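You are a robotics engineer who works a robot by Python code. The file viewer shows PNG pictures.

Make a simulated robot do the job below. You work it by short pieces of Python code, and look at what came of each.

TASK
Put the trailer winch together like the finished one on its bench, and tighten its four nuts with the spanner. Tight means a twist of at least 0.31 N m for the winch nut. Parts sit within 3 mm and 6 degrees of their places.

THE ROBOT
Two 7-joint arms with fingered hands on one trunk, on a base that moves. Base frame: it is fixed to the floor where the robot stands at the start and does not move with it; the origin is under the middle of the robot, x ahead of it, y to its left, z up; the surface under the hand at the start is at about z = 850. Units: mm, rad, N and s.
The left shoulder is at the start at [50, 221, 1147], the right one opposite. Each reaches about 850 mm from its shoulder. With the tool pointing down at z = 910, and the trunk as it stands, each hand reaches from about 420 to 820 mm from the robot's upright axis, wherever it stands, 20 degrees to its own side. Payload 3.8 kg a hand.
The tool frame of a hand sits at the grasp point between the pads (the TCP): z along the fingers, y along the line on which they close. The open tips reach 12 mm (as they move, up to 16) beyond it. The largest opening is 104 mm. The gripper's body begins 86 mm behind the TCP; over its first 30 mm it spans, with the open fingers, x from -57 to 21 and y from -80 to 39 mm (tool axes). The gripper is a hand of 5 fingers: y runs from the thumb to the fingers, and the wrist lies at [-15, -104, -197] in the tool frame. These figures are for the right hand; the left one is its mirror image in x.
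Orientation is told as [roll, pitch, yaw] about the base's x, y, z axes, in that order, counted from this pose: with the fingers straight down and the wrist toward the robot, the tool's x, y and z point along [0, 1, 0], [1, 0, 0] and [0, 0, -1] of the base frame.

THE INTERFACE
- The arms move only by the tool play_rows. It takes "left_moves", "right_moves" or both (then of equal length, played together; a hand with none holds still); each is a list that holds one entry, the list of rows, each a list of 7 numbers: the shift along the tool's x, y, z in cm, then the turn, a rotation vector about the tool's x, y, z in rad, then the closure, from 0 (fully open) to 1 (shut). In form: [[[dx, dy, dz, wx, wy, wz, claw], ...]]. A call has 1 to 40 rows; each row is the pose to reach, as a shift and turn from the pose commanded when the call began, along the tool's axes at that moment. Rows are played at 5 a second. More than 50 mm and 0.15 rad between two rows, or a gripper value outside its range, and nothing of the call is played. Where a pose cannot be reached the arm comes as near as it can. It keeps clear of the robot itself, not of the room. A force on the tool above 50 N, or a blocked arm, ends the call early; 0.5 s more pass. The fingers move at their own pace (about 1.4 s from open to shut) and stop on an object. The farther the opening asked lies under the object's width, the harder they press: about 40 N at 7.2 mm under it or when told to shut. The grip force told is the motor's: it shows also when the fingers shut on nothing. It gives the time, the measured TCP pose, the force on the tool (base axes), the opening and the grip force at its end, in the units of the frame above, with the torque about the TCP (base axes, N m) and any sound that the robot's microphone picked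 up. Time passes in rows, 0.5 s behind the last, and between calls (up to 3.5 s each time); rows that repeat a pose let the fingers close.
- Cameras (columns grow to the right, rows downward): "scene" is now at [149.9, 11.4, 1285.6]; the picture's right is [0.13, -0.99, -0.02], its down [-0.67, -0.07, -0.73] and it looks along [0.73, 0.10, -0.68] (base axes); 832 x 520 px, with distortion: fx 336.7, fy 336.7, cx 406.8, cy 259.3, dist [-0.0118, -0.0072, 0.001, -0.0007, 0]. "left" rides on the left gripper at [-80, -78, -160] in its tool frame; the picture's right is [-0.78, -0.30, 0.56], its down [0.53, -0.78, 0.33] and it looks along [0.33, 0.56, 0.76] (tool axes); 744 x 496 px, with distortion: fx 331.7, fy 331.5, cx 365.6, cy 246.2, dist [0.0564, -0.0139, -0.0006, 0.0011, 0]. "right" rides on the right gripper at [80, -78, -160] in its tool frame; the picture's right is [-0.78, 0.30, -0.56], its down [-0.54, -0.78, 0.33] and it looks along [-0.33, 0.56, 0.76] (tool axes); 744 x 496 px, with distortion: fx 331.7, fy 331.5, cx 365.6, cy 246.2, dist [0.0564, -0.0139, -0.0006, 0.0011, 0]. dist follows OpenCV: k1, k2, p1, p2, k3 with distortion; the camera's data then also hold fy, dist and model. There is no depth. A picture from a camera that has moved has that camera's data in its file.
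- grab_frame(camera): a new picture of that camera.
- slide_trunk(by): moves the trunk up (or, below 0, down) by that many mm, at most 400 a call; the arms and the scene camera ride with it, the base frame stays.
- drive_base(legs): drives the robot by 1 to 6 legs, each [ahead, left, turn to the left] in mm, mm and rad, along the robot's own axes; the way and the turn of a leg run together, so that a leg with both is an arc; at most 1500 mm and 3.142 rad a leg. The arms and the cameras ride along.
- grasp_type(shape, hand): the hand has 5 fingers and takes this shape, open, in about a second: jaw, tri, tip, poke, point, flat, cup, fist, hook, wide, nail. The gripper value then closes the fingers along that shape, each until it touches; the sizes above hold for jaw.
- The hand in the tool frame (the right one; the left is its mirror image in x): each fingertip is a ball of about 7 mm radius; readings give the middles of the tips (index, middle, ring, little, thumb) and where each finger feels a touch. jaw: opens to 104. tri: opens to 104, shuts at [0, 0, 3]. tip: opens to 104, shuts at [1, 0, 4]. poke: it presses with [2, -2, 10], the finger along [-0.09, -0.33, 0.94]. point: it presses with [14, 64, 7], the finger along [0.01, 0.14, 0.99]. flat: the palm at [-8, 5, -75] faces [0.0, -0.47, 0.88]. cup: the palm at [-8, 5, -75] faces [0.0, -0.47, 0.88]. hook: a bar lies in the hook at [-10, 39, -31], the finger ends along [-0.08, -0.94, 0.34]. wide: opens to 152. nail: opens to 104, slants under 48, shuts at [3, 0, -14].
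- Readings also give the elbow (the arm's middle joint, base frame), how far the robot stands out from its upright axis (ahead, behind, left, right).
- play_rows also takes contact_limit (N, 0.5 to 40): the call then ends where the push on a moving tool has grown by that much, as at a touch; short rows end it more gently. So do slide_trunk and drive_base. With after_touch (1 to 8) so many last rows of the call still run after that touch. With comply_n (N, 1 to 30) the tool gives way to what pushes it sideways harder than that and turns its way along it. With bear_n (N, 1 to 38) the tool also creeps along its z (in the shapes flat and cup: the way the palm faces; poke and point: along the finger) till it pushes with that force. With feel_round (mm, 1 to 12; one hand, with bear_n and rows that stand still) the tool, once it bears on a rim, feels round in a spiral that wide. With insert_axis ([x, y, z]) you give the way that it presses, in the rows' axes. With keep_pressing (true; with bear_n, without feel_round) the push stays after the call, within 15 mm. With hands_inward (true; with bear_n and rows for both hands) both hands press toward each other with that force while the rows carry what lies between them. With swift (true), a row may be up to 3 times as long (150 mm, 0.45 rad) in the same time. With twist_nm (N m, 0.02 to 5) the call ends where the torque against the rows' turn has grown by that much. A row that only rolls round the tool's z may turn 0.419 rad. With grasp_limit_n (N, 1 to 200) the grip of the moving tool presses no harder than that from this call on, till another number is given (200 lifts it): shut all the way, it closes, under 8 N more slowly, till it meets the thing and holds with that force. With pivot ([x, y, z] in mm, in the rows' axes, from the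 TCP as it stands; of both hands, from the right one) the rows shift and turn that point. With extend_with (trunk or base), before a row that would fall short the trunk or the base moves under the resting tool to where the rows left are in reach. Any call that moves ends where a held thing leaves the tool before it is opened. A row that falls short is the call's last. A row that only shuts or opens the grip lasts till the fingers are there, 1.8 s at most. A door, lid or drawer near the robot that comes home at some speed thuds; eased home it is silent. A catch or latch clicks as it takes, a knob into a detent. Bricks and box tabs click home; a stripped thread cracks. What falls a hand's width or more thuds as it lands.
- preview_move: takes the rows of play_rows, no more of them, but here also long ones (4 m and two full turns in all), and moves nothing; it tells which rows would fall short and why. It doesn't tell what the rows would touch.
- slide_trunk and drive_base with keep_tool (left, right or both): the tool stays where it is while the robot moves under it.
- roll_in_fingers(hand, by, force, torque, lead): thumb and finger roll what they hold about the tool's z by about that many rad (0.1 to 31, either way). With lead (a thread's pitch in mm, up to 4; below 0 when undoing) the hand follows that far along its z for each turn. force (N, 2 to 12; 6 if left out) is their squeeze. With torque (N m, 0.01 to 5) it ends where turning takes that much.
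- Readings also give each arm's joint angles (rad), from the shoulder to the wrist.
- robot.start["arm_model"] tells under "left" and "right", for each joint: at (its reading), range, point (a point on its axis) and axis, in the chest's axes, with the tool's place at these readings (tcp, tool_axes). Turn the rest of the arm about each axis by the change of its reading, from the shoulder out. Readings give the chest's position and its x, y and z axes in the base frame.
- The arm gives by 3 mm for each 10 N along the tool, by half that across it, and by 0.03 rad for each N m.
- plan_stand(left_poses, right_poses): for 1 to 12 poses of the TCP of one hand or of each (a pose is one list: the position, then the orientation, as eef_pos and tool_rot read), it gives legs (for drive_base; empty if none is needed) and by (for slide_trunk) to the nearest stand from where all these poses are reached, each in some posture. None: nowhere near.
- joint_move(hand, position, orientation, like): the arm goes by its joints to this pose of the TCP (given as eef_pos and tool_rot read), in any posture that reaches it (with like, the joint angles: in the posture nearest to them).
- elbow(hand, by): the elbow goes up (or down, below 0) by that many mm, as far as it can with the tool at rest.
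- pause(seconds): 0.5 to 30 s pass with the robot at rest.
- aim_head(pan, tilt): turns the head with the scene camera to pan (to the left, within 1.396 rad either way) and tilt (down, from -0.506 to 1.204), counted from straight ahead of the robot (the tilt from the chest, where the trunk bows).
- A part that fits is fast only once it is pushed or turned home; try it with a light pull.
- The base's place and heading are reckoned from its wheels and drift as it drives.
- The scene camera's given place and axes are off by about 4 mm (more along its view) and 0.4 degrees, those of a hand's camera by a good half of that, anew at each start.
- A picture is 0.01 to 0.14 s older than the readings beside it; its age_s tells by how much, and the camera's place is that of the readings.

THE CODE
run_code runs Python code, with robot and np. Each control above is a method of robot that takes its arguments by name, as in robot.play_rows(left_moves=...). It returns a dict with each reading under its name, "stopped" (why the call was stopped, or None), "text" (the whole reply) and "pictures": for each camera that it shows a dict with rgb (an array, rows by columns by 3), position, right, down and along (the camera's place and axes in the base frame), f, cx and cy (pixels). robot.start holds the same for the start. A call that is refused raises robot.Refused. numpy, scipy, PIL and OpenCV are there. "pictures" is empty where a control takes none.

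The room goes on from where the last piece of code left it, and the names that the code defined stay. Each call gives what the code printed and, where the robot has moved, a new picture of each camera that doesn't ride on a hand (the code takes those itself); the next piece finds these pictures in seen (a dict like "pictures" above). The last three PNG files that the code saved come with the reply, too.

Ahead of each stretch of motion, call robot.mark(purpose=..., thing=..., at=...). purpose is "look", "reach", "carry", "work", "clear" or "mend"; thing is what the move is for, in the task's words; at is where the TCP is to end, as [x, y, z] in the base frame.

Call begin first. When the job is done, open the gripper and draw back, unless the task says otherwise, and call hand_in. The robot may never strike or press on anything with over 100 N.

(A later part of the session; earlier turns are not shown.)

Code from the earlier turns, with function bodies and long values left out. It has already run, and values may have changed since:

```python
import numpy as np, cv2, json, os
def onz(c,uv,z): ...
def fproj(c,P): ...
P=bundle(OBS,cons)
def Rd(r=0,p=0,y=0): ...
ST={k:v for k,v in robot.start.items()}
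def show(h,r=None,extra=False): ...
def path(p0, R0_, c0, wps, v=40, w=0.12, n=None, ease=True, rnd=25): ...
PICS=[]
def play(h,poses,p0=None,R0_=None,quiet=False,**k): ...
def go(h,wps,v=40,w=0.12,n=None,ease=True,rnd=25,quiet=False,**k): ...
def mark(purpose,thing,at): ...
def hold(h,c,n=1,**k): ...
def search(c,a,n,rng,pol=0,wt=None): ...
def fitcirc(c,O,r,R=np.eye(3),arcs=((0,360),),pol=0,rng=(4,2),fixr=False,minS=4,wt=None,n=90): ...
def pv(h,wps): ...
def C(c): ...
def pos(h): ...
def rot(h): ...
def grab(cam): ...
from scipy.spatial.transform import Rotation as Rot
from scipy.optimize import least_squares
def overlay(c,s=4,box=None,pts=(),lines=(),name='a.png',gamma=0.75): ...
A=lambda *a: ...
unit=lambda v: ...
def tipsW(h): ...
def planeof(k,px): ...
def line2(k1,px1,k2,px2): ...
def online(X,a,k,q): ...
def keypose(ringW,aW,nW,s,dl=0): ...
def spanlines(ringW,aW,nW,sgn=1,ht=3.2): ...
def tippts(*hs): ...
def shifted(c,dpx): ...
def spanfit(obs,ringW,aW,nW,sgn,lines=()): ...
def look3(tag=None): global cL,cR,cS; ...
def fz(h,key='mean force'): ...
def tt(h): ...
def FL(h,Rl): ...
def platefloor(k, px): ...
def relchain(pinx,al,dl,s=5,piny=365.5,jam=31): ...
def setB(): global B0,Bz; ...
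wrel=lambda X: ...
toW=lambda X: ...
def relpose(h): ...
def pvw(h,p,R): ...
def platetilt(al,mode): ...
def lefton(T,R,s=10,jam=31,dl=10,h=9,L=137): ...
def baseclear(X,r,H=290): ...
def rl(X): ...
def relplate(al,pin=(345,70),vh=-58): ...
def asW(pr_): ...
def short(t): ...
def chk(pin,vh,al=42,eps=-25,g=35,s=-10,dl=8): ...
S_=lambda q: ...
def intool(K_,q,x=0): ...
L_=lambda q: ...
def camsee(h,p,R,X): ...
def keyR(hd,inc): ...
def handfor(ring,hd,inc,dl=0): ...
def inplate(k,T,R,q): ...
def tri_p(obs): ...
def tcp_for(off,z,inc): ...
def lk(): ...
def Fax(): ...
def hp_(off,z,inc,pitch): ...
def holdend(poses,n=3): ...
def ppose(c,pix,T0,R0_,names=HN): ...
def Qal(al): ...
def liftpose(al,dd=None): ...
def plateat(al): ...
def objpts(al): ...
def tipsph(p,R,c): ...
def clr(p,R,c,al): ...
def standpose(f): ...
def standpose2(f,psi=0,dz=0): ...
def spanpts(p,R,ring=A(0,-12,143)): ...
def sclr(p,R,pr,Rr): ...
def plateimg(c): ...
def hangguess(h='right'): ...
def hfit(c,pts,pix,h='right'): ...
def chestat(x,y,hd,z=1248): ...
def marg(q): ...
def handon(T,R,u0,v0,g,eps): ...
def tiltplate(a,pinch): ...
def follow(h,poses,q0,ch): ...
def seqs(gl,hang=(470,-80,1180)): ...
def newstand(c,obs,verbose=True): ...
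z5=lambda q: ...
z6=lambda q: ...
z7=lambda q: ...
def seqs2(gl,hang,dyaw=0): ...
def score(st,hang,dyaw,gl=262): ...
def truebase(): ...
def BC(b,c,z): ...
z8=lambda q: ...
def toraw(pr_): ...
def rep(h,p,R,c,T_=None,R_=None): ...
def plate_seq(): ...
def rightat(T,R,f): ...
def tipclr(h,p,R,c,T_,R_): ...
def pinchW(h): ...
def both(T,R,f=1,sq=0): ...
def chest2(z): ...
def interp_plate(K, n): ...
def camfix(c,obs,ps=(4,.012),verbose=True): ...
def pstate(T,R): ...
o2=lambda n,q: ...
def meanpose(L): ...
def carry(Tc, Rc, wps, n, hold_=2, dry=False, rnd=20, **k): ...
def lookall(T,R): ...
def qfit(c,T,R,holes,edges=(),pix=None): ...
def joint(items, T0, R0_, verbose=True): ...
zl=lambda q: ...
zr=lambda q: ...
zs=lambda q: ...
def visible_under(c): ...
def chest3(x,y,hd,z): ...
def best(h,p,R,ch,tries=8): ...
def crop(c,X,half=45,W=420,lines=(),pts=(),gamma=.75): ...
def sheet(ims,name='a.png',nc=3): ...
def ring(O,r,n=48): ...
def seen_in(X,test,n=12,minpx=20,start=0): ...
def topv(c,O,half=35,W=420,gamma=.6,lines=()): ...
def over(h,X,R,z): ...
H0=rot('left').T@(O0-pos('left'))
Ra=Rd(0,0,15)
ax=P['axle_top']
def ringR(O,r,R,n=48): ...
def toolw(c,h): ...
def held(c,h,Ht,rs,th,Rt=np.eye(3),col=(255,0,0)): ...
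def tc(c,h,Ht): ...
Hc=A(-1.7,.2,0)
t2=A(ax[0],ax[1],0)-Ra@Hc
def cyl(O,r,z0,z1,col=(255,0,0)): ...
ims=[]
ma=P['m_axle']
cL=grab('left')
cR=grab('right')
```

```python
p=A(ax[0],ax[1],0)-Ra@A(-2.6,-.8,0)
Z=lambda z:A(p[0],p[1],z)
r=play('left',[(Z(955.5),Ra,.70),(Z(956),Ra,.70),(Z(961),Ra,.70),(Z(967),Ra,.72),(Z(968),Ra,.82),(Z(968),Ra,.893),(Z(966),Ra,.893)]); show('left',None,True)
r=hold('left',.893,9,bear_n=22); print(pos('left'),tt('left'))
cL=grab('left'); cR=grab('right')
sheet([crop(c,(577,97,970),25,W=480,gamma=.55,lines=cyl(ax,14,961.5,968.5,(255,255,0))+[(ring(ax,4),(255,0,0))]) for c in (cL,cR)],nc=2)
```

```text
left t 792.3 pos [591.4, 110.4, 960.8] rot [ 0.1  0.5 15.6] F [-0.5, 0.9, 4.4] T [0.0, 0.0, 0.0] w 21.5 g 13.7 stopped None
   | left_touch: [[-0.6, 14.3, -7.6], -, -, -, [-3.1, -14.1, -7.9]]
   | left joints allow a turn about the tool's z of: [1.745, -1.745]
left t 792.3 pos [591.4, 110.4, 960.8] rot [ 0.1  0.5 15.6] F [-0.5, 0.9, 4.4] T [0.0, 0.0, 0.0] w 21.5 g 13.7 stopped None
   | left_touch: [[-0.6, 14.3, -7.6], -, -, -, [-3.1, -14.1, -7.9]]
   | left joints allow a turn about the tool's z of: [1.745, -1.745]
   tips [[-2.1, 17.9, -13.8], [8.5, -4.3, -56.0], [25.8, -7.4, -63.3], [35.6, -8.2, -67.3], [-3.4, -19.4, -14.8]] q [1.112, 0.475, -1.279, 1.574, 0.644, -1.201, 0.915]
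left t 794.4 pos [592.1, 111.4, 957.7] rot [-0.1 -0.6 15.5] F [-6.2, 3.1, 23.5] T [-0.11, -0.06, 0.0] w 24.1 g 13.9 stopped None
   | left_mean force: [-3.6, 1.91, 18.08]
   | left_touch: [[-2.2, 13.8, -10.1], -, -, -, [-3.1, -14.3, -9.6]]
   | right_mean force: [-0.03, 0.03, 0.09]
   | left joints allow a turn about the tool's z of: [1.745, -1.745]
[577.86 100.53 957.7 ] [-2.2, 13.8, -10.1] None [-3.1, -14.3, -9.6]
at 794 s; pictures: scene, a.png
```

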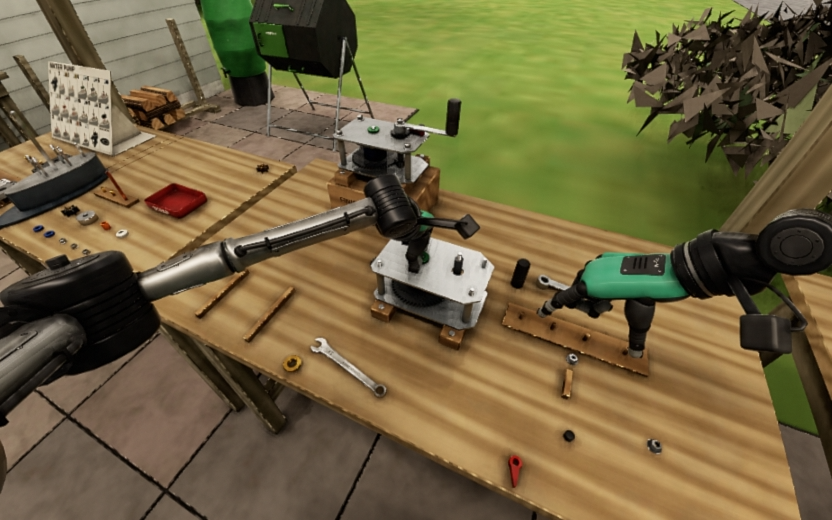

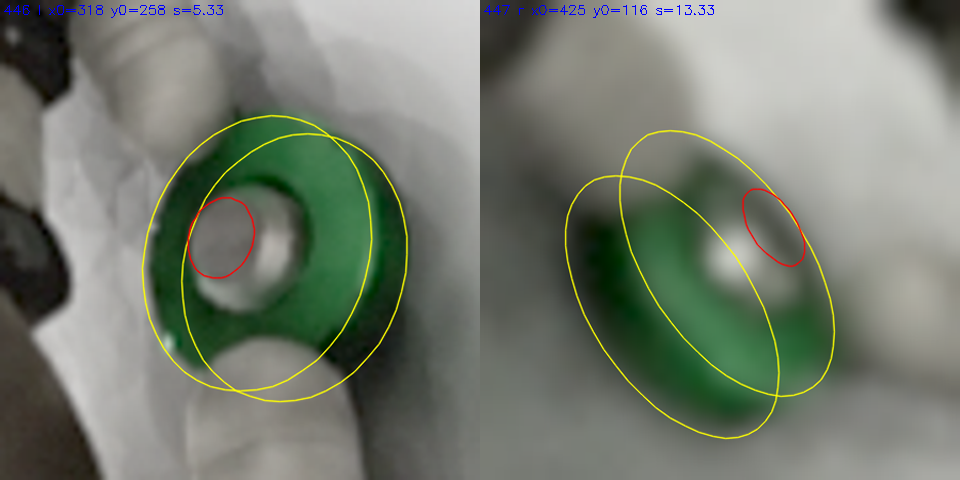

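```python
Ry=Rd(0,0,58); Yw=A(319.2,211.6,854)
p=pos('left'); R=rot('left'); tg=over('left',Yw,Ry,878)
wps=[(p+A(-5,3,75),None,.6),(A(420,175,1015),Rd(0,0,38),.6),(tg+A(5,-2,45),Ry,.59),(tg,Ry,.59)]
print(short(pv('left',[(w[0],w[1] if w[1] is not None else R) for w in wps])))
mark('clear','green collar',p+A(0,0,20))
r=play('left',[(p+A(0,0,5),R,.66),(p+A(0,0,9),R,.62),(p+A(0,0,22),R,.6)],quiet=True)
mark('reach','yellow washer',over('left',Yw,Ry,843))
r=go('left',wps,v=38,rnd=35); show('left',None,True)
look3()
O,rr,s=fitcirc(cL,Yw,9,pol=1,rng=(5,2)); O2,r2,s2=fitcirc(cL,Yw,15.3,pol=-1,rng=(5,2)); print(O,rr,s,O2,r2,s2,'tool',rot('left').T@(O-pos('left')))
t=np.array(ST['left_fingertips']); T=[pos('left')+rot('left')@x for x in t[[0,4]]]
sheet([crop(cL,(319,212,870),50,W=600,lines=[(ring(O,15.3),(255,0,0))]+[(ring(x,7),(0,0,255)) for x in T]+[(ring(A(x[0],x[1],857),7),(255,255,0)) for x in T]),crop(cR,(577,97,970),25,W=600,gamma=.55,lines=cyl(ax,14,961.5,968.5,(255,255,0))+[(ring(ax,4),(255,0,0))])],nc=2)
```

```text
every row is in reach
left t 800.7 pos [331.6, 221.4, 877.4] rot [-0.3 -0.1 58.7] F [-0.5, 0.1, 0.3] T [-0.04, -0.04, -0.03] w 43.4 g 0.1 stopped None
   | left joints allow a turn about the tool's z of: [1.047, -1.396]
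left t 800.7 pos [331.6, 221.4, 877.4] rot [-0.3 -0.1 58.7] F [-0.5, 0.1, 0.3] T [-0.04, -0.04, -0.03] w 43.4 g 0.1 stopped None
   | left joints allow a turn about the tool's z of: [1.047, -1.396]
   tips [[-1.8, 28.6, -13.7], [8.5, -3.4, -47.6], [25.3, -6.0, -55.5], [35.7, -8.9, -61.6], [-1.0, -29.0, -14.9]] q [0.681, 1.145, -1.3, 2.234, 0.271, -1.452, 1.791]
[319.01 213.31 854.  ] 8.613081652580496 (90, 79, 0.2) [318.74 213.4  854.  ] 15.812526264722639 (79, 68, 0.27) tool [-0.42 -0.77 23.4 ]
at 801 s; pictures: scene, a.png
```

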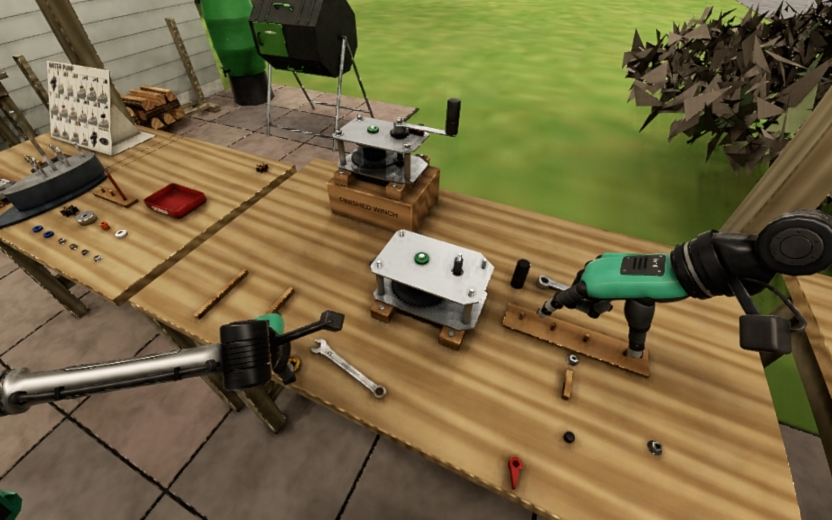

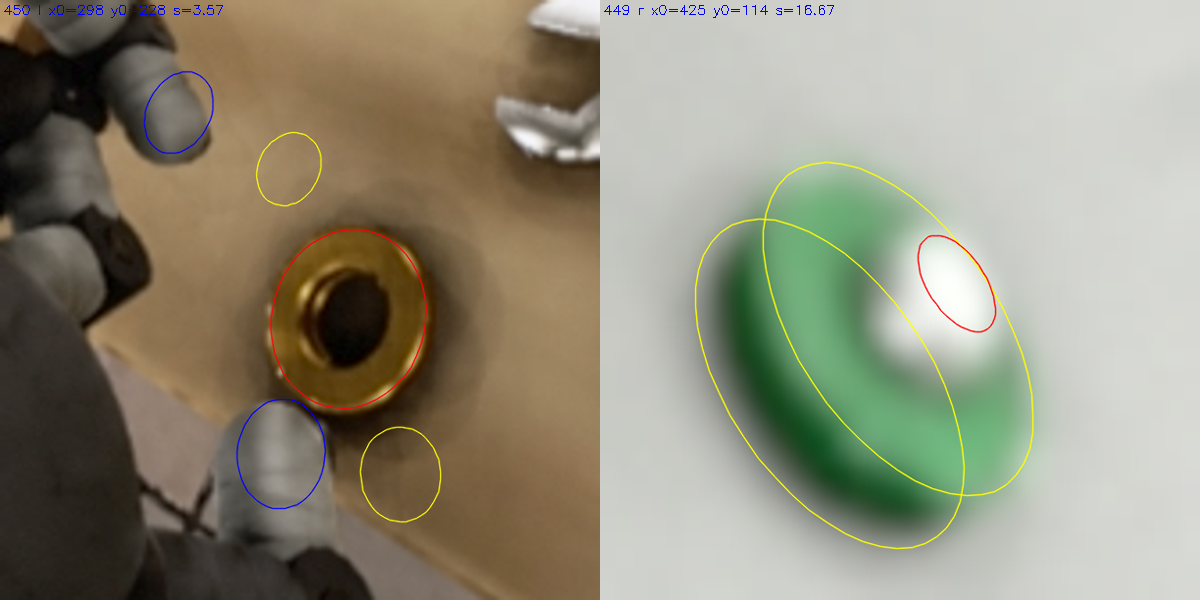

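```python
Yw=(O+O2)/2; p=over('left',Yw,Ry,0)+Ry@A(0,1,0)
r=play('left',[(A(p[0],p[1],z),Ry,.6) for z in (872,865,859,854,850,847,844.5,842.5,840.5)],contact_limit=3)
r=hold('left',1,6,grasp_limit_n=7,bear_n=3); show('left',None,True); print(tt('left'))
c0=grab('left'); O0,rr,s=fitcirc(c0,Yw,8.6,pol=1,rng=(5,2)); H0=rot('left').T@(O0-pos('left')); print(O0,rr,s,'tool',H0)
sheet([crop(c0,tc(c0,'left',H0),28,W=600,lines=held(c0,'left',H0,(15.5,8.6),4),gamma=.55)],nc=1)
```

```text
left t 805.5 pos [329.6, 223.8, 843.2] rot [ 0.3  0.  59.1] F [-0.1, 0.2, 2.6] T [0.05, -0.03, 0.01] w 42.5 g 0.1 stopped stopped in row 9 (left hand): the force on the tool changed by as much as was asked; the commanded pose now lies on the row's line, as far along as the tool got
   | left_touch: [[-4.5, 23.7, -7.1], -, -, -, -]
   | left joints allow a turn about the tool's z of: [1.047, -1.396]
   | stopped in row 9 (left hand): the force on the tool changed by as much as was asked; the commanded pose now lies on the row's line, as far along as the tool got
left t 808.3 pos [330.0, 223.5, 843.6] rot [ 0.3  0.2 59.2] F [-0.6, 0.6, 2.4] T [0.02, -0.06, 0.0] w 23.6 g 6.8 stopped None
   | left_mean force: [-0.62, 0.49, 3.28]
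   | left_touch: [[-5.5, 13.8, -11.9], -, -, -, [-4.1, -15.3, -14.2]]
   | right_mean force: [-0.19, 0.17, -0.05]
   | left joints allow a turn about the tool's z of: [1.047, -1.396]
left t 808.3 pos [330.0, 223.5, 843.6] rot [ 0.3  0.2 59.2] F [-0.6, 0.6, 2.4] T [0.02, -0.06, 0.0] w 23.6 g 6.8 stopped None
   | left_mean force: [-0.62, 0.49, 3.28]
   | left_touch: [[-5.5, 13.8, -11.9], -, -, -, [-4.1, -15.3, -14.2]]
   | right_mean force: [-0.19, 0.17, -0.05]
   | left joints allow a turn about the tool's z of: [1.047, -1.396]
   tips [[-2.8, 18.6, -14.0], [8.7, -2.6, -57.7], [25.3, -5.3, -64.9], [36.6, -6.4, -70.5], [-2.6, -19.9, -15.2]] q [0.661, 1.098, -1.354, 2.142, 0.215, -1.403, 1.824]
[-5.5, 13.8, -11.9] None [-4.1, -15.3, -14.2]
[319.49 213.29 854.  ] 9.388528587648345 (38, 17, 0.74) tool [ -3.34  -1.54 -10.42]
at 808 s; pictures: scene, a.png
```

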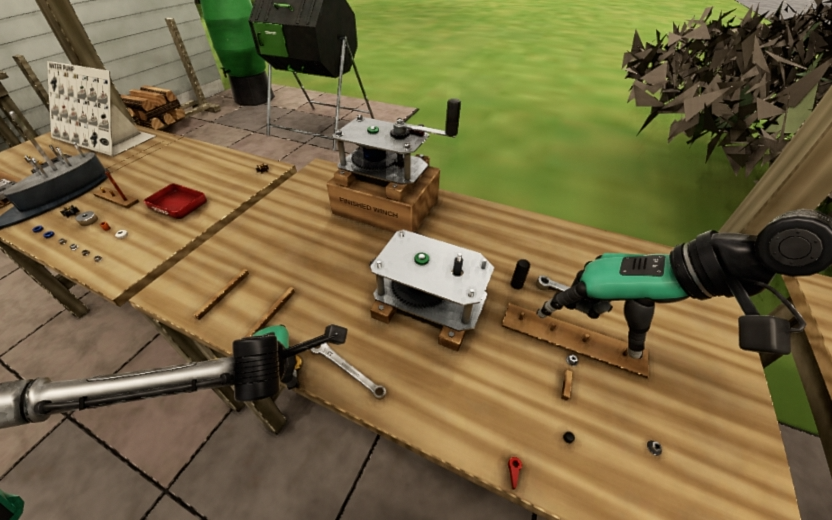

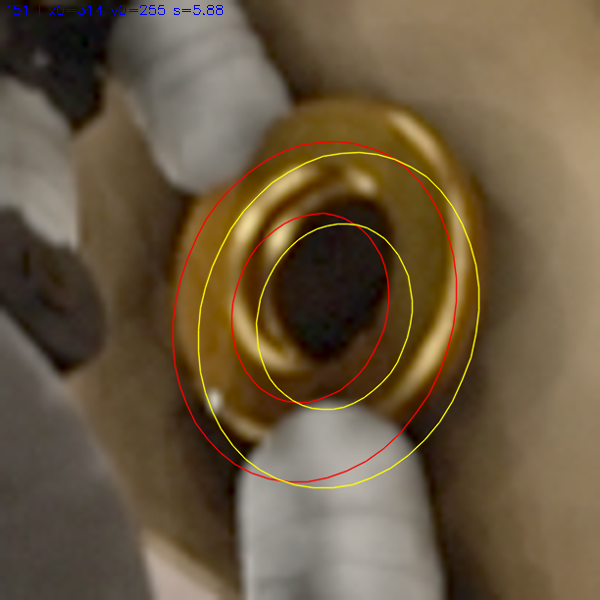

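```python
Rp=Rd(0,0,20); pt=P['pin_top']; Hw=A(-3.5,-.5,0); tgt=A(pt[0],pt[1],0)-Rp@Hw; tgt[2]=1024
mark('carry','yellow washer',tgt-A(0,0,55))
p=pos('left'); R=rot('left')
rows=[(p+A(0,0,dz),R,1) for dz in (4,11,20)]+path(p+A(0,0,20),R,1,[(p+A(25,-12,110),None,1),(A(470,110,1040),Rd(0,0,35),1),(tgt+A(-15,10,12),Rp,1),(tgt,Rp,1)],v=35,rnd=35)
r=play('left',rows); print(tt('left'),pos('left'))
look3(); sheet([crop(cL,(586,27,1020),40,W=500),crop(cR,(586,27,1020),45,W=500),crop(cS,(586,27,1020),45,W=500)])
```

```text
left t 809.6 pos [330.1, 223.2, 858.6] rot [ 0.3  0.1 59.1] F [0.1, 0.3, -0.3] T [0.0, -0.01, 0.02] w 11.9 g 0.0 stopped stopped in row 5 (left hand): the held thing left the tool; the commanded pose is now the measured one
   | left joints allow a turn about the tool's z of: [1.047, -1.396]
   | stopped in row 5 (left hand): the held thing left the tool; the commanded pose is now the measured one
[-5.5, 13.8, -11.9] None [-4.1, -15.3, -14.2] [317.48 216.05 858.6 ]
at 810 s; pictures: scene, a.png
```

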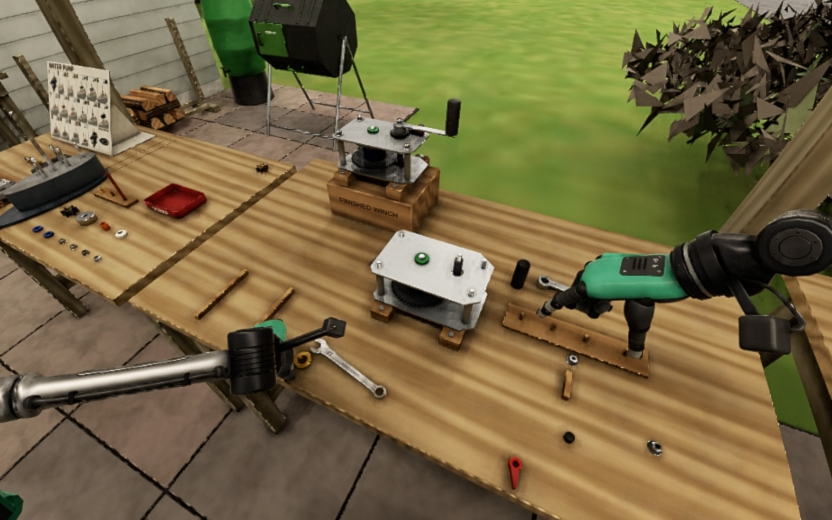

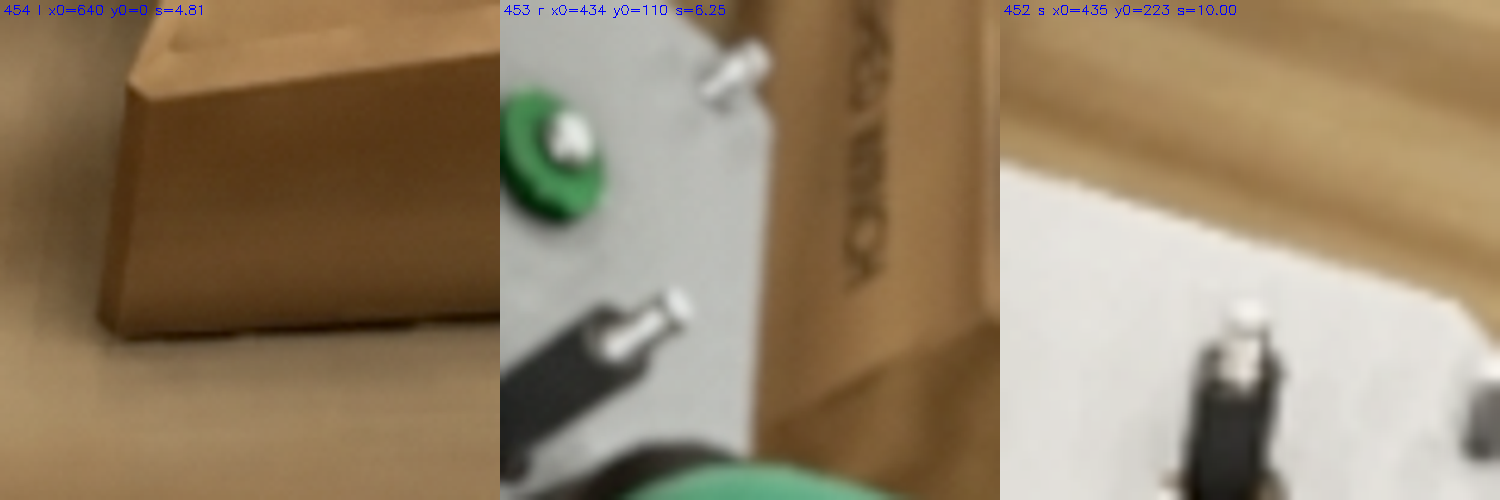

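```python
overlay(C(cL),2,name='b.png')
X=onz(C(cS),(303,360),854); print(X)
sheet([topv(c,X,45) for c in (cL,cS,cR)]); show('left',None,True)
```

```text
[337.94 202.35 854.  ]
left t 809.6 pos [330.1, 223.2, 858.6] rot [ 0.3  0.1 59.1] F [0.1, 0.3, -0.3] T [0.0, -0.01, 0.02] w 11.9 g 0.0 stopped stopped in row 5 (left hand): the held thing left the tool; the commanded pose is now the measured one
   | left joints allow a turn about the tool's z of: [1.047, -1.396]
   | stopped in row 5 (left hand): the held thing left the tool; the commanded pose is now the measured one
   tips [[-3.1, 11.1, -13.2], [9.1, -3.6, -46.1], [25.0, -6.7, -56.1], [37.5, -8.4, -62.3], [-1.9, -15.2, -14.9]] q [0.67, 1.119, -1.328, 2.185, 0.246, -1.433, 1.805]
at 810 s; pictures: b.png, a.png
```

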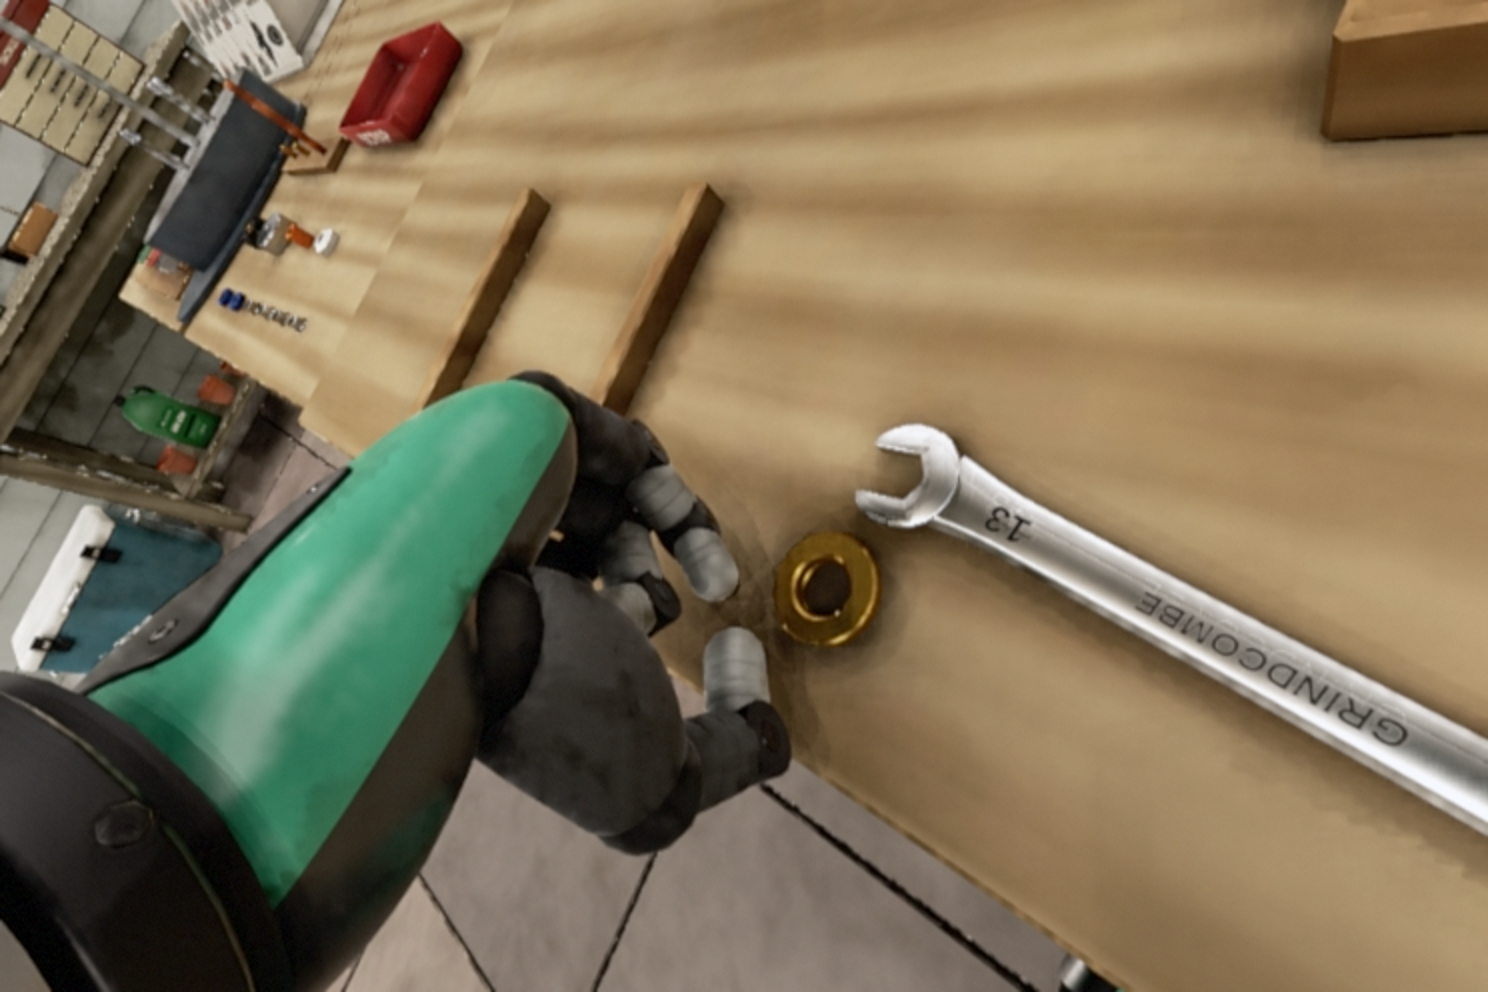

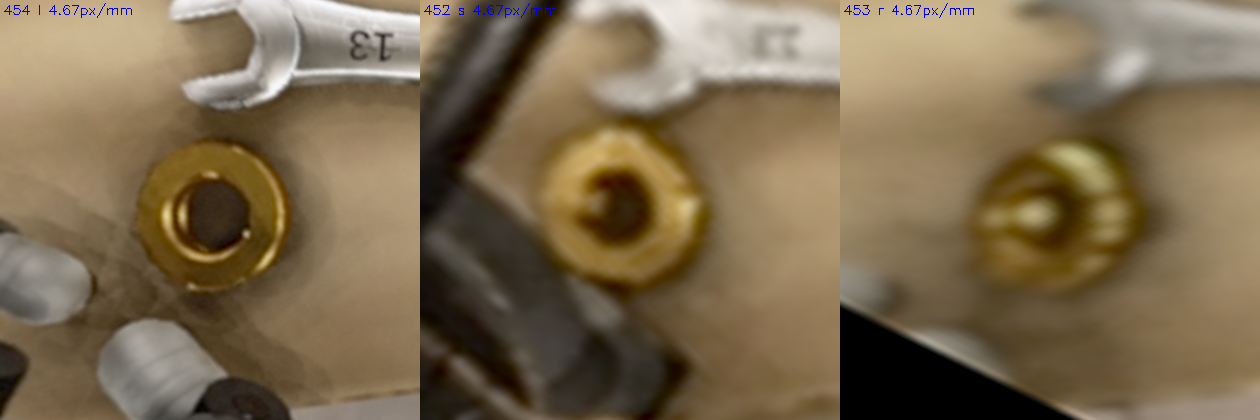

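```python
def silh(cc,O,r,th,R=np.eye(3),n=90):
    # O mid-height centre; returns 3D silhouette points and outward directions
    a=np.arange(n)*2*np.pi/n; D=np.cos(a)[:,None]*R[:,0]+np.sin(a)[:,None]*R[:,1]
    v=cc['position']-O; up=R[:,2]*np.sign(R[:,2]@v)
    near=(D@(cc['position']-O))>r
    return O+r*D+np.where(near,-.5,.5)[:,None]*th*up,D,np.cross(R[:,2],D)
def fitcyl(c,O,r,th,R=np.eye(3),pol=0,wt=None,rng=(6,3,2),fixr=False,minS=3,keep=None):
    cc=C(c); O=np.array(O,float)
    for rg in rng:
        X,D,T=silh(cc,O,r,th,R); a=fproj(cc,X); t=fproj(cc,X+.2*T)-a; nn=np.stack([t[:,1],-t[:,0]],1); nn/=np.linalg.norm(nn,axis=1)[:,None]
        nn*=np.sign(((fproj(cc,X+.2*D)-a)*nn).sum(1))[:,None]
        q,s=search(c,a,nn,rg,pol,wt); ok=s>minS
        if keep is not None: ok&=keep(D)
        def f(x): return ((fproj(cc,X[ok]+x[0]*R[:,0]+x[1]*R[:,1]+(0 if fixr else x[2])*D[ok])-q[ok])*nn[ok]).sum(1)
        s_=least_squares(f,np.zeros(3),loss='cauchy',f_scale=.4); O=O+s_.x[0]*R[:,0]+s_.x[1]*R[:,1]; r=r+(0 if fixr else s_.x[2])
    return O,r,(int(ok.sum()),int((np.abs(s_.fun)<.6).sum()),round(float(np.median(np.abs(s_.fun))),2))
ims=[]
for i,X,r_,th,wt in((437,(402.3,306.7,853.5),14,6,(-1,1,0)),(436,(402,306.6,853.5),14,6,(-1,1,0)),(435,(402,306.6,853.5),14,6,(-1,1,0)),(435,(319.2,211.6,853),15.5,3.5,(.5,.5,-1)),(450,(319,213.3,853),15.5,3.5,(.5,.5,-1)),(454,(337,201.5,853),15.5,3.5,(.5,.5,-1))):
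    c=PICS[i]; O,rr,s=fitcyl(c,X,r_,th,pol=-1,wt=np.array(wt)); p,R=toolw(c,'left'); print(i,O,round(rr,2),s,'tool',R.T@(O-p))
    ims.append(crop(c,O,25,lines=[(silh(C(c),O,rr,th)[0],(255,0,0))],gamma=.55))
sheet(ims)
```

```text
437 [402.3 306.7 853.5] 14.0 (0, 0, nan) tool [ -1.87  -0.03 -11.1 ]
436 [402.  306.6 853.5] 14.0 (0, 0, nan) tool [-3.4  -0.61 15.6 ]
435 [402.  306.6 853.5] 14.0 (0, 0, nan) tool [ 3.18  0.21 96.09]
435 [316.95 210.83 853.  ] 19.89 (21, 11, 0.57) tool [-81.36 -96.02  96.72]
450 [318.55 215.52 853.  ] 14.6 (23, 23, 0.14) tool [ 1.15  0.85 24.4 ]
454 [336.24 203.45 853.  ] 14.02 (30, 29, 0.15) tool [-22.62  -0.84   5.47]
at 810 s; pictures: a.png
```

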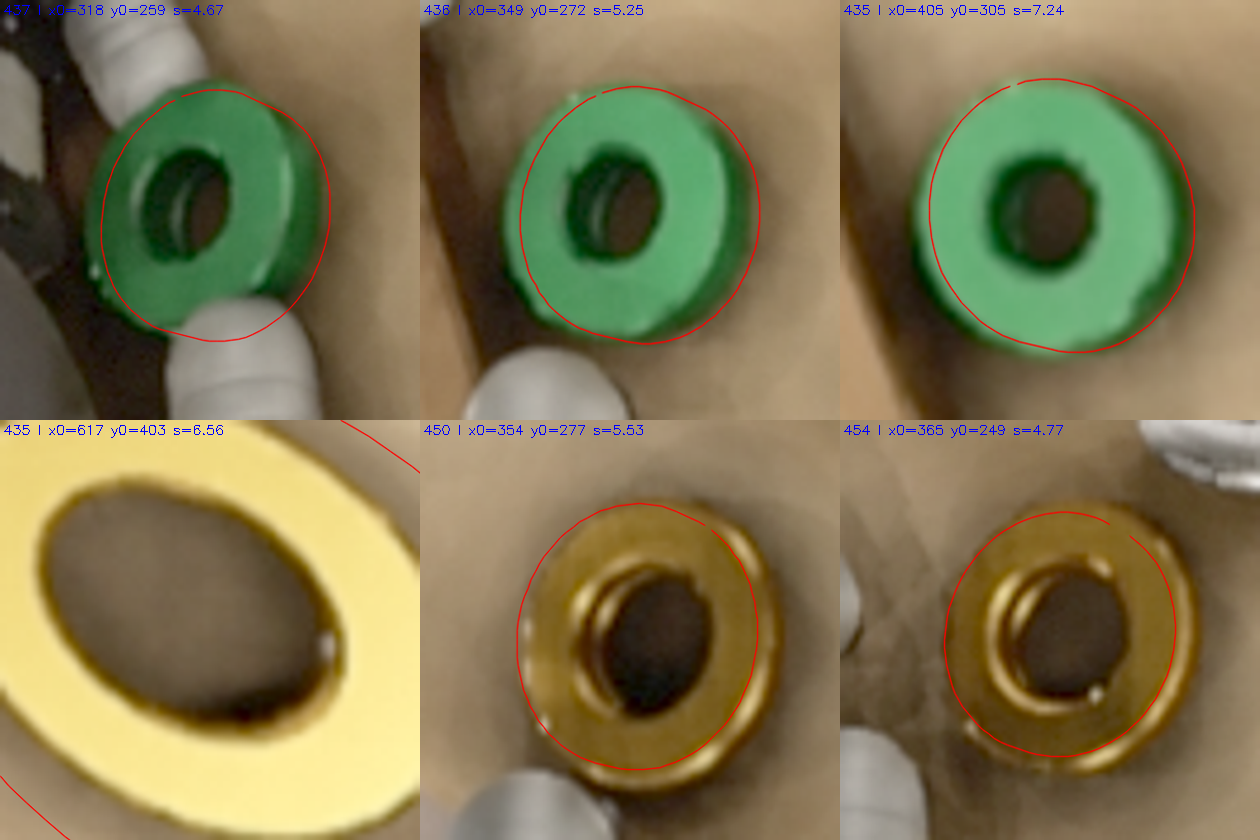

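```python
ims=[]
WG=(1,-1,0); WY=(-.3,-.1,1)
for i,X,r_,th,wt in((437,(402.3,307.7,853.5),14,6,WG),(436,(402,307.6,853.5),14,6,WG),(435,(402,307.6,853.5),14,6,WG),(435,(319.2,211.6,853),15.5,3.5,WY),(450,(319,213.3,853),15.5,3.5,WY),(454,(337,201.5,853),15.5,3.5,WY)):
    c=PICS[i]; O,rr,s=fitcyl(c,X,r_,th,wt=np.array(wt),rng=(4,2,2)); p,R=toolw(c,'left'); print(i,O,round(rr,2),s,'tool',R.T@(O-p))
    ims.append(crop(c,O,25,lines=[(silh(C(c),O,rr,th)[0],(255,0,0))],gamma=.55))
sheet(ims)
c=PICS[451]; p,R=toolw(c,'left')
for z in (853,855,857):
    O,rr,s=fitcyl(c,p+R@A(-7,1,0)+A(0,0,z-p[2]),15.5,3.5,wt=np.array(WY),rng=(6,3,2)); print(z,O,rr,s,R.T@(O-p))
```

```text
437 [403.29 308.08 853.5 ] 14.46 (77, 66, 0.28) tool [ -0.61   1.11 -11.1 ]
436 [402.62 307.94 853.5 ] 14.33 (81, 68, 0.19) tool [-2.14  0.18 15.6 ]
435 [402.31 308.19 853.5 ] 13.63 (89, 70, 0.26) tool [ 4.72  0.71 96.08]
435 [319.39 211.7  853.  ] 16.14 (89, 83, 0.23) tool [-80.8  -93.49  96.73]
450 [319.79 213.36 853.  ] 15.62 (85, 69, 0.34) tool [-1.05 -0.32 24.41]
454 [336.57 202.06 853.  ] 15.89 (79, 63, 0.29) tool [-23.63  -1.84   5.46]
853 [322.99 214.38 852.96] 15.167578008179579 (68, 43, 0.4) [-5.75  1.23 -9.39]
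855 [323.39 212.96 854.96] 14.965826124640236 (68, 47, 0.41) [ -6.82   0.23 -11.4 ]
857 [323.57 211.46 856.96] 14.699860328838163 (68, 40, 0.38) [ -7.75  -0.96 -13.4 ]
at 810 s; pictures: a.png
```

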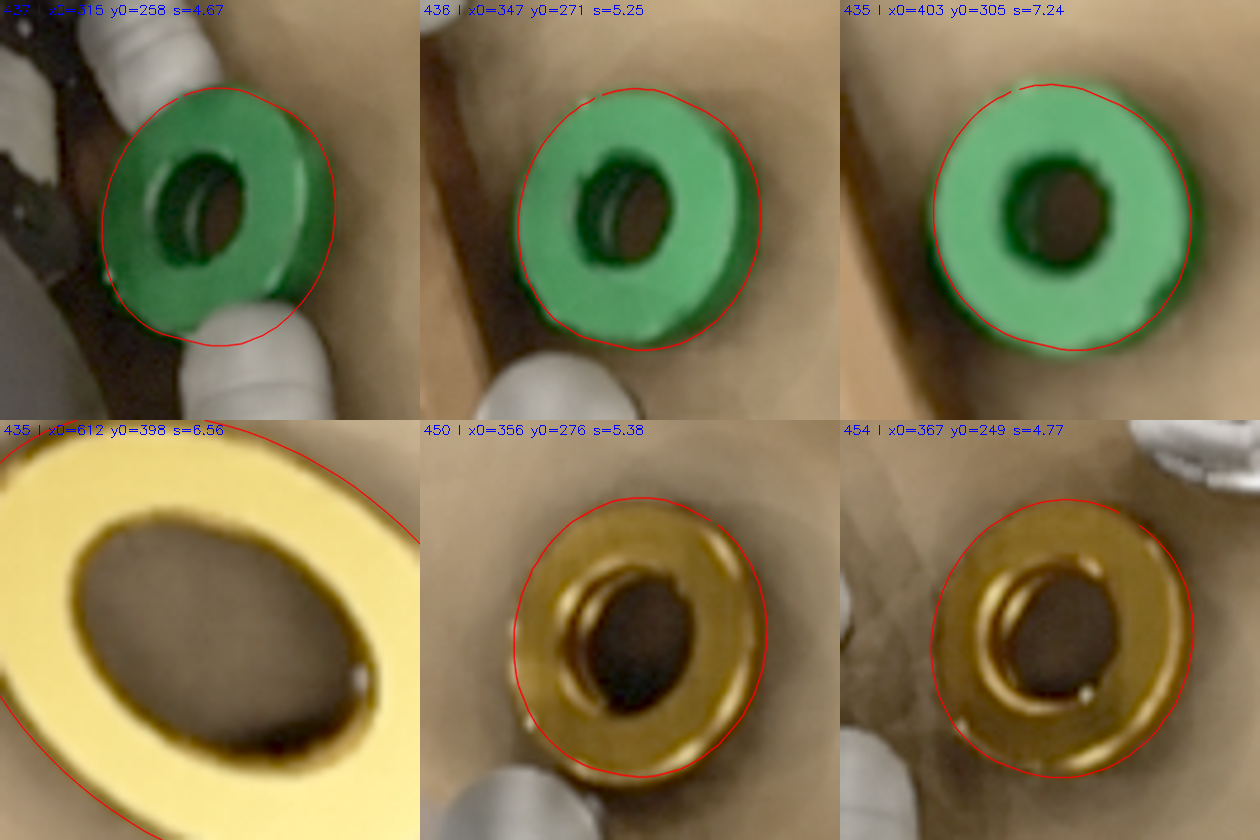

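```python
CB={'left':A(-.6,1.1,0)}
W=A(336.57,202.06,853); p=A(W[0],W[1],0)-Ry@CB['left']; p0=pos('left')
mark('mend','yellow washer',A(p[0],p[1],843.5))
r=play('left',[(p0*.7+.3*A(p[0],p[1],862),Ry,.75),(p0*.25+.75*A(p[0],p[1],861),Ry,.6),(A(p[0],p[1],858),Ry,.6)]+[(A(p[0],p[1],z),Ry,.6) for z in (854,850,847,844.5,842.5,840.5)],contact_limit=3)
c=grab('left'); O,rr,s=fitcyl(c,W,15.5,3.5,wt=np.array(WY),rng=(4,2,2)); p_,R=toolw(c,'left'); print(O,round(rr,2),s,'tool',R.T@(O-p_),ST['left_fingertips'])
sheet([crop(c,O,35,W=600,lines=[(silh(C(c),O,rr,3.5)[0],(255,0,0))],gamma=.55)],nc=1)
```

```text
left t 812.5 pos [347.6, 209.9, 842.7] rot [ 0.   0.  58.9] F [-0.2, -1.1, 1.8] T [0.05, -0.07, 0.0] w 41.8 g 0.0 stopped stopped in row 9 (left hand): the force on the tool changed by as much as was asked; the commanded pose now lies on the row's line, as far along as the tool got
   | left_touch: [[-5.2, 23.0, -7.4], -, -, -, -]
   | left joints allow a turn about the tool's z of: [1.222, -1.396]
   | stopped in row 9 (left hand): the force on the tool changed by as much as was asked; the commanded pose now lies on the row's line, as far along as the tool got
[335.24 203.   853.  ] 15.09 (80, 61, 0.23) tool [ -0.12   0.66 -10.3 ] [[-1.0, 28.2, -13.7], [9.1, -3.6, -46.1], [25.0, -6.7, -56.1], [37.5, -8.4, -62.3], [-0.5, -29.0, -15.2]]
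at 813 s; pictures: scene, a.png
```

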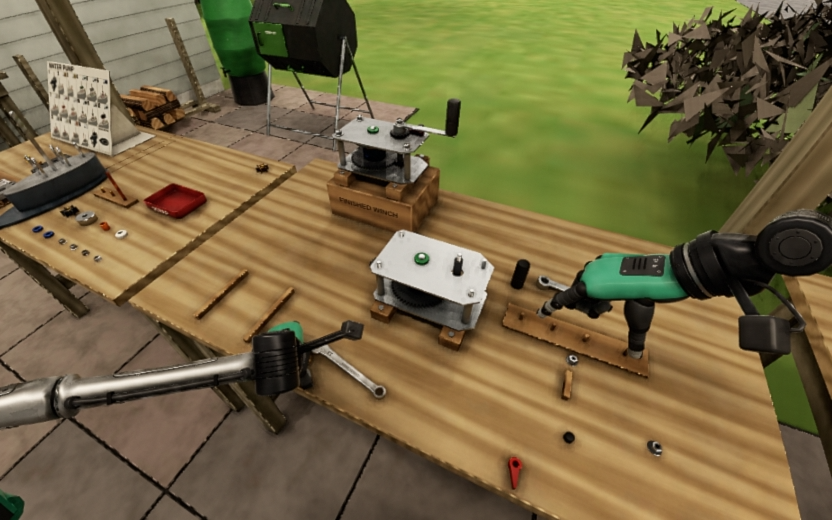

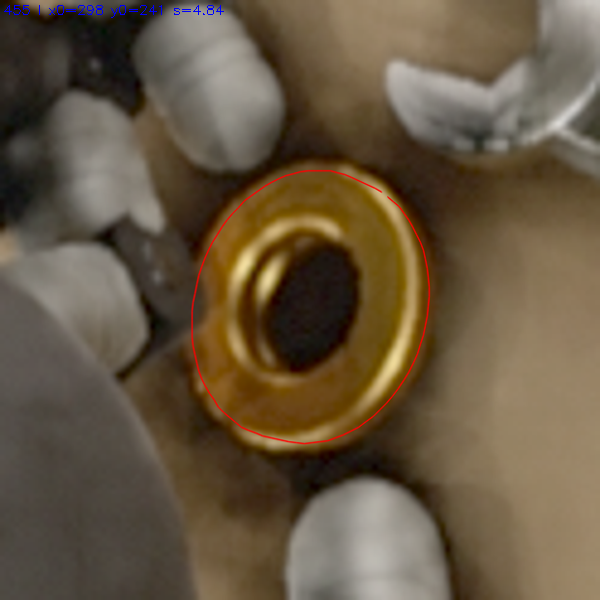

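```python
r=hold('left',1,6,grasp_limit_n=5,bear_n=3); print(ST['left_fingertips'])
c0=grab('left'); p_,R=toolw(c0,'left')
for z in (853,855):
    O,rr,s=fitcyl(c0,A(O[0],O[1],z),15.5,3.5,wt=np.array(WY),rng=(5,3,2)); print(O,round(rr,2),s,'tool',R.T@(O-p_))
sheet([crop(c0,O,35,W=600,lines=[(silh(C(c0),O,rr,3.5)[0],(255,0,0))],gamma=.55)],nc=1)
```

```text
left t 816.8 pos [347.2, 209.4, 842.3] rot [ 0.   0.1 58.9] F [-0.3, 0.4, 3.4] T [0.0, 0.01, -0.01] w 25.4 g 5.3 stopped None
   | left_mean force: [-0.45, 0.06, 2.9]
   | left_touch: [[-4.6, 15.1, -11.3], -, -, -, [-1.7, -17.7, -13.9]]
   | right_mean force: [0.04, -0.04, 0.05]
   | left joints allow a turn about the tool's z of: [1.222, -1.396]
[[-1.5, 19.1, -13.6], [9.2, -3.6, -56.8], [24.9, -6.4, -63.9], [35.2, -6.7, -69.0], [-2.7, -21.6, -14.9]]
[335.32 202.98 853.  ] 13.9 (72, 44, 0.45) tool [ -0.29   1.29 -10.7 ]
[335.73 201.5  855.  ] 13.65 (71, 41, 0.49) tool [ -1.42   0.25 -12.7 ]
at 817 s; pictures: scene, a.png
```

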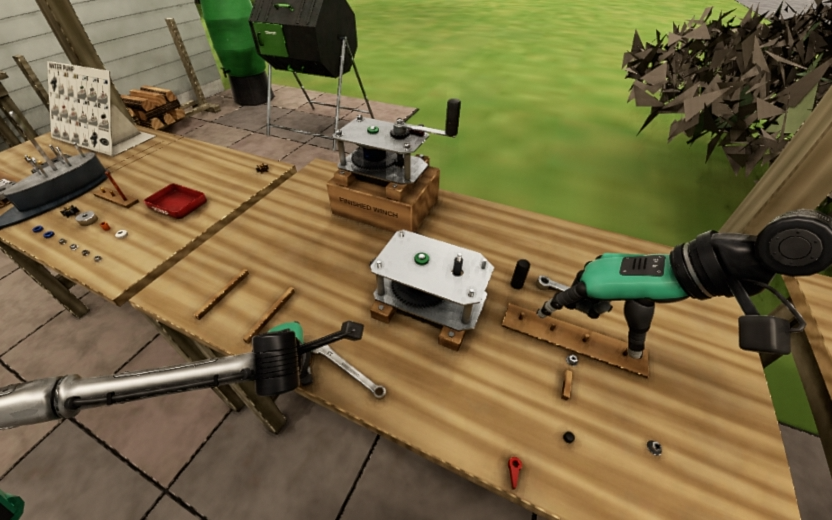

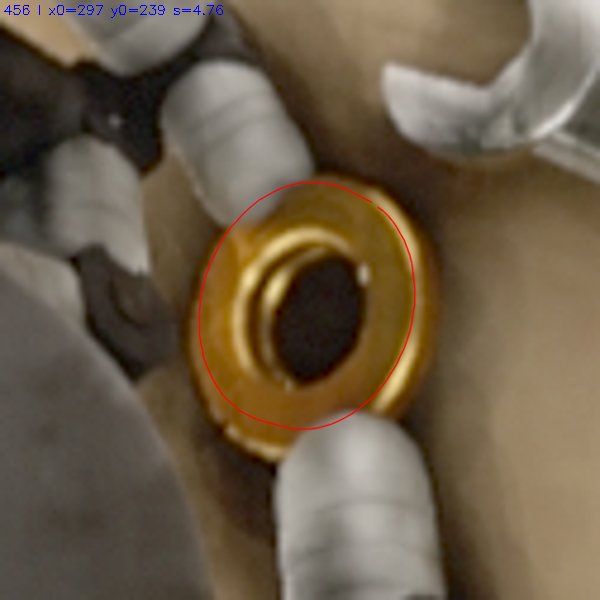

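```python
Hw=A(-2.5,-.8,0); tgt=A(pt[0],pt[1],0)-Rp@Hw; tgt[2]=1024
mark('carry','yellow washer',tgt-A(0,0,55))
p=pos('left'); R=rot('left')
rows=[(p+A(0,0,dz),R,1) for dz in (3,9,17)]+path(p+A(0,0,17),R,1,[(p+A(35,-15,100),None,1),(A(470,110,1035),Rd(0,0,35),1),(tgt+A(-15,10,12),Rp,1),(tgt,Rp,1)],v=30,rnd=35)
r=play('left',rows); print(tt('left'),pos('left'))
look3(); sheet([crop(cL,(586,27,1020),40,W=500),crop(cR,(586,27,1020),45,W=500),crop(cS,(586,27,1020),45,W=500)])
```

```text
left t 821.1 pos [603.3, 40.4, 1022.4] rot [ 0.1  0.1 20.7] F [0.2, -0.9, 0.3] T [0.01, -0.04, 0.01] w 24.9 g 5.1 stopped None
   | left_touch: [[-3.5, 14.8, -13.6], -, -, -, [-2.2, -16.8, -13.7]]
   | left joints allow a turn about the tool's z of: [2.094, -1.571]
[-3.5, 14.8, -13.6] None [-2.2, -16.8, -13.7] [ 588.05   29.38 1022.4 ]
at 821 s; pictures: scene, a.png
```

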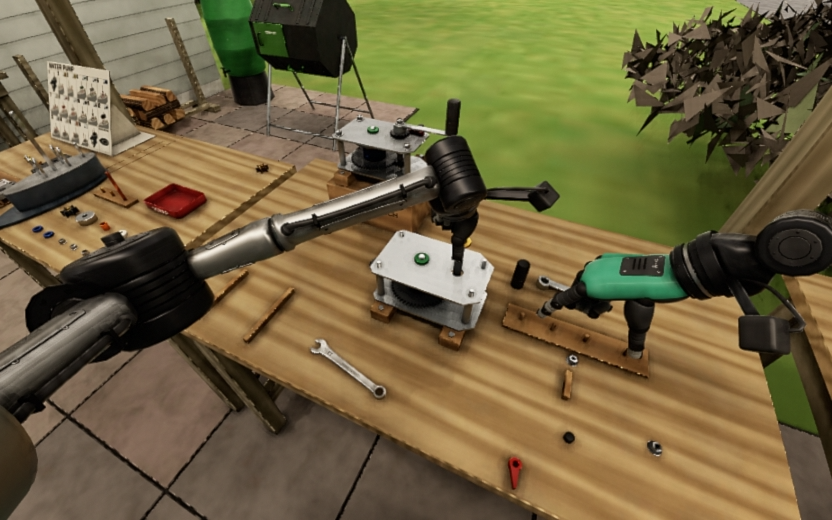

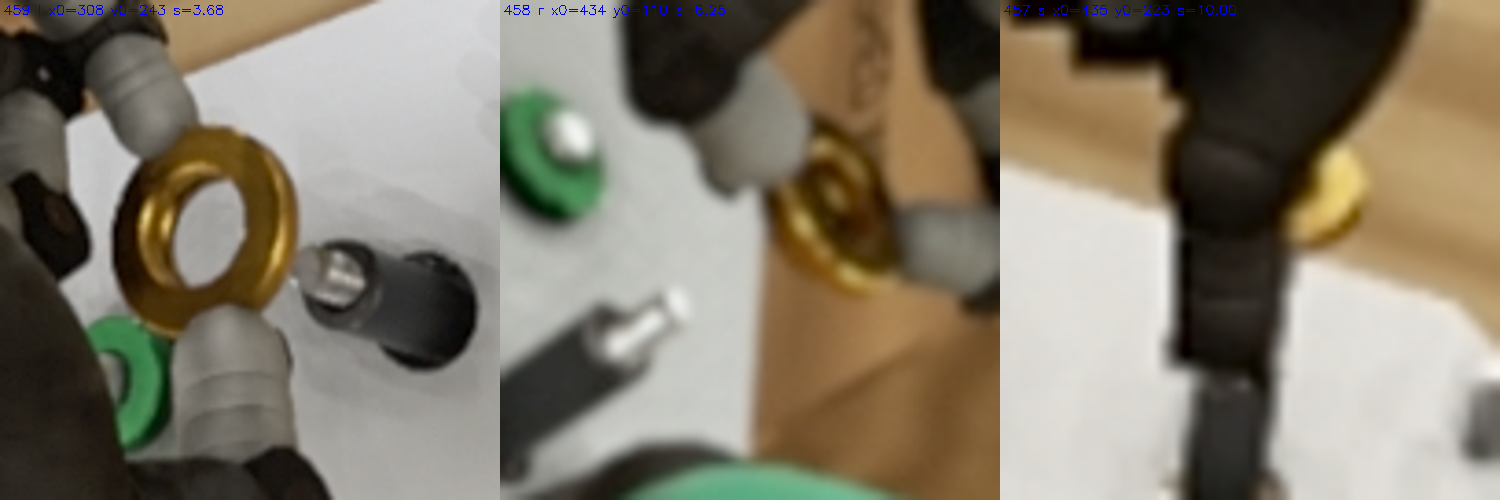

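```python
p_,R=toolw(cL,'left'); ims=[]
for ang in (-10,0,10):
    Rt=Rot.from_euler('y',ang,degrees=True).as_matrix()
    O,rr,s=fitcyl(cL,p_+R@A(-1,0,-13),15.8,3.5,R=R@Rt,wt=np.array(WY),rng=(5,3,2)); print(ang,R.T@(O-p_),rr,s)
    L=[(silh(C(cL),O,rr,3.5,R@Rt)[0],(255,0,0)),(ringR(O+2*(R@Rt)[:,2],8.5,R@Rt),(0,0,255)),(ringR(O-2*(R@Rt)[:,2],8.5,R@Rt),(0,255,255))]
    ims.append(crop(cL,O,25,lines=L,gamma=.55))
ims.append(crop(cL,pt-A(0,0,20),25,gamma=.5,lines=[(ring(pt,3),(255,0,0))]+cyl(pt,8,961.5,993)))
for c in (cR,cS): ims.append(crop(c,pt,40,gamma=.6,lines=[(ring(pt,3),(255,0,0))]+cyl(pt,8,961.5,993)+[(ringR(p_+R@A(-2.8,-1,-12),16,R),(0,0,255))]))
sheet(ims)
```

```text
-10 [ -0.98  -0.86 -13.  ] 15.390415385851137 (62, 41, 0.45)
0 [ -2.37  -2.59 -13.  ] 15.271839435662738 (75, 67, 0.16)
10 [ -2.62  -2.25 -12.71] 14.601896902256494 (80, 46, 0.53)
at 821 s; pictures: a.png
```

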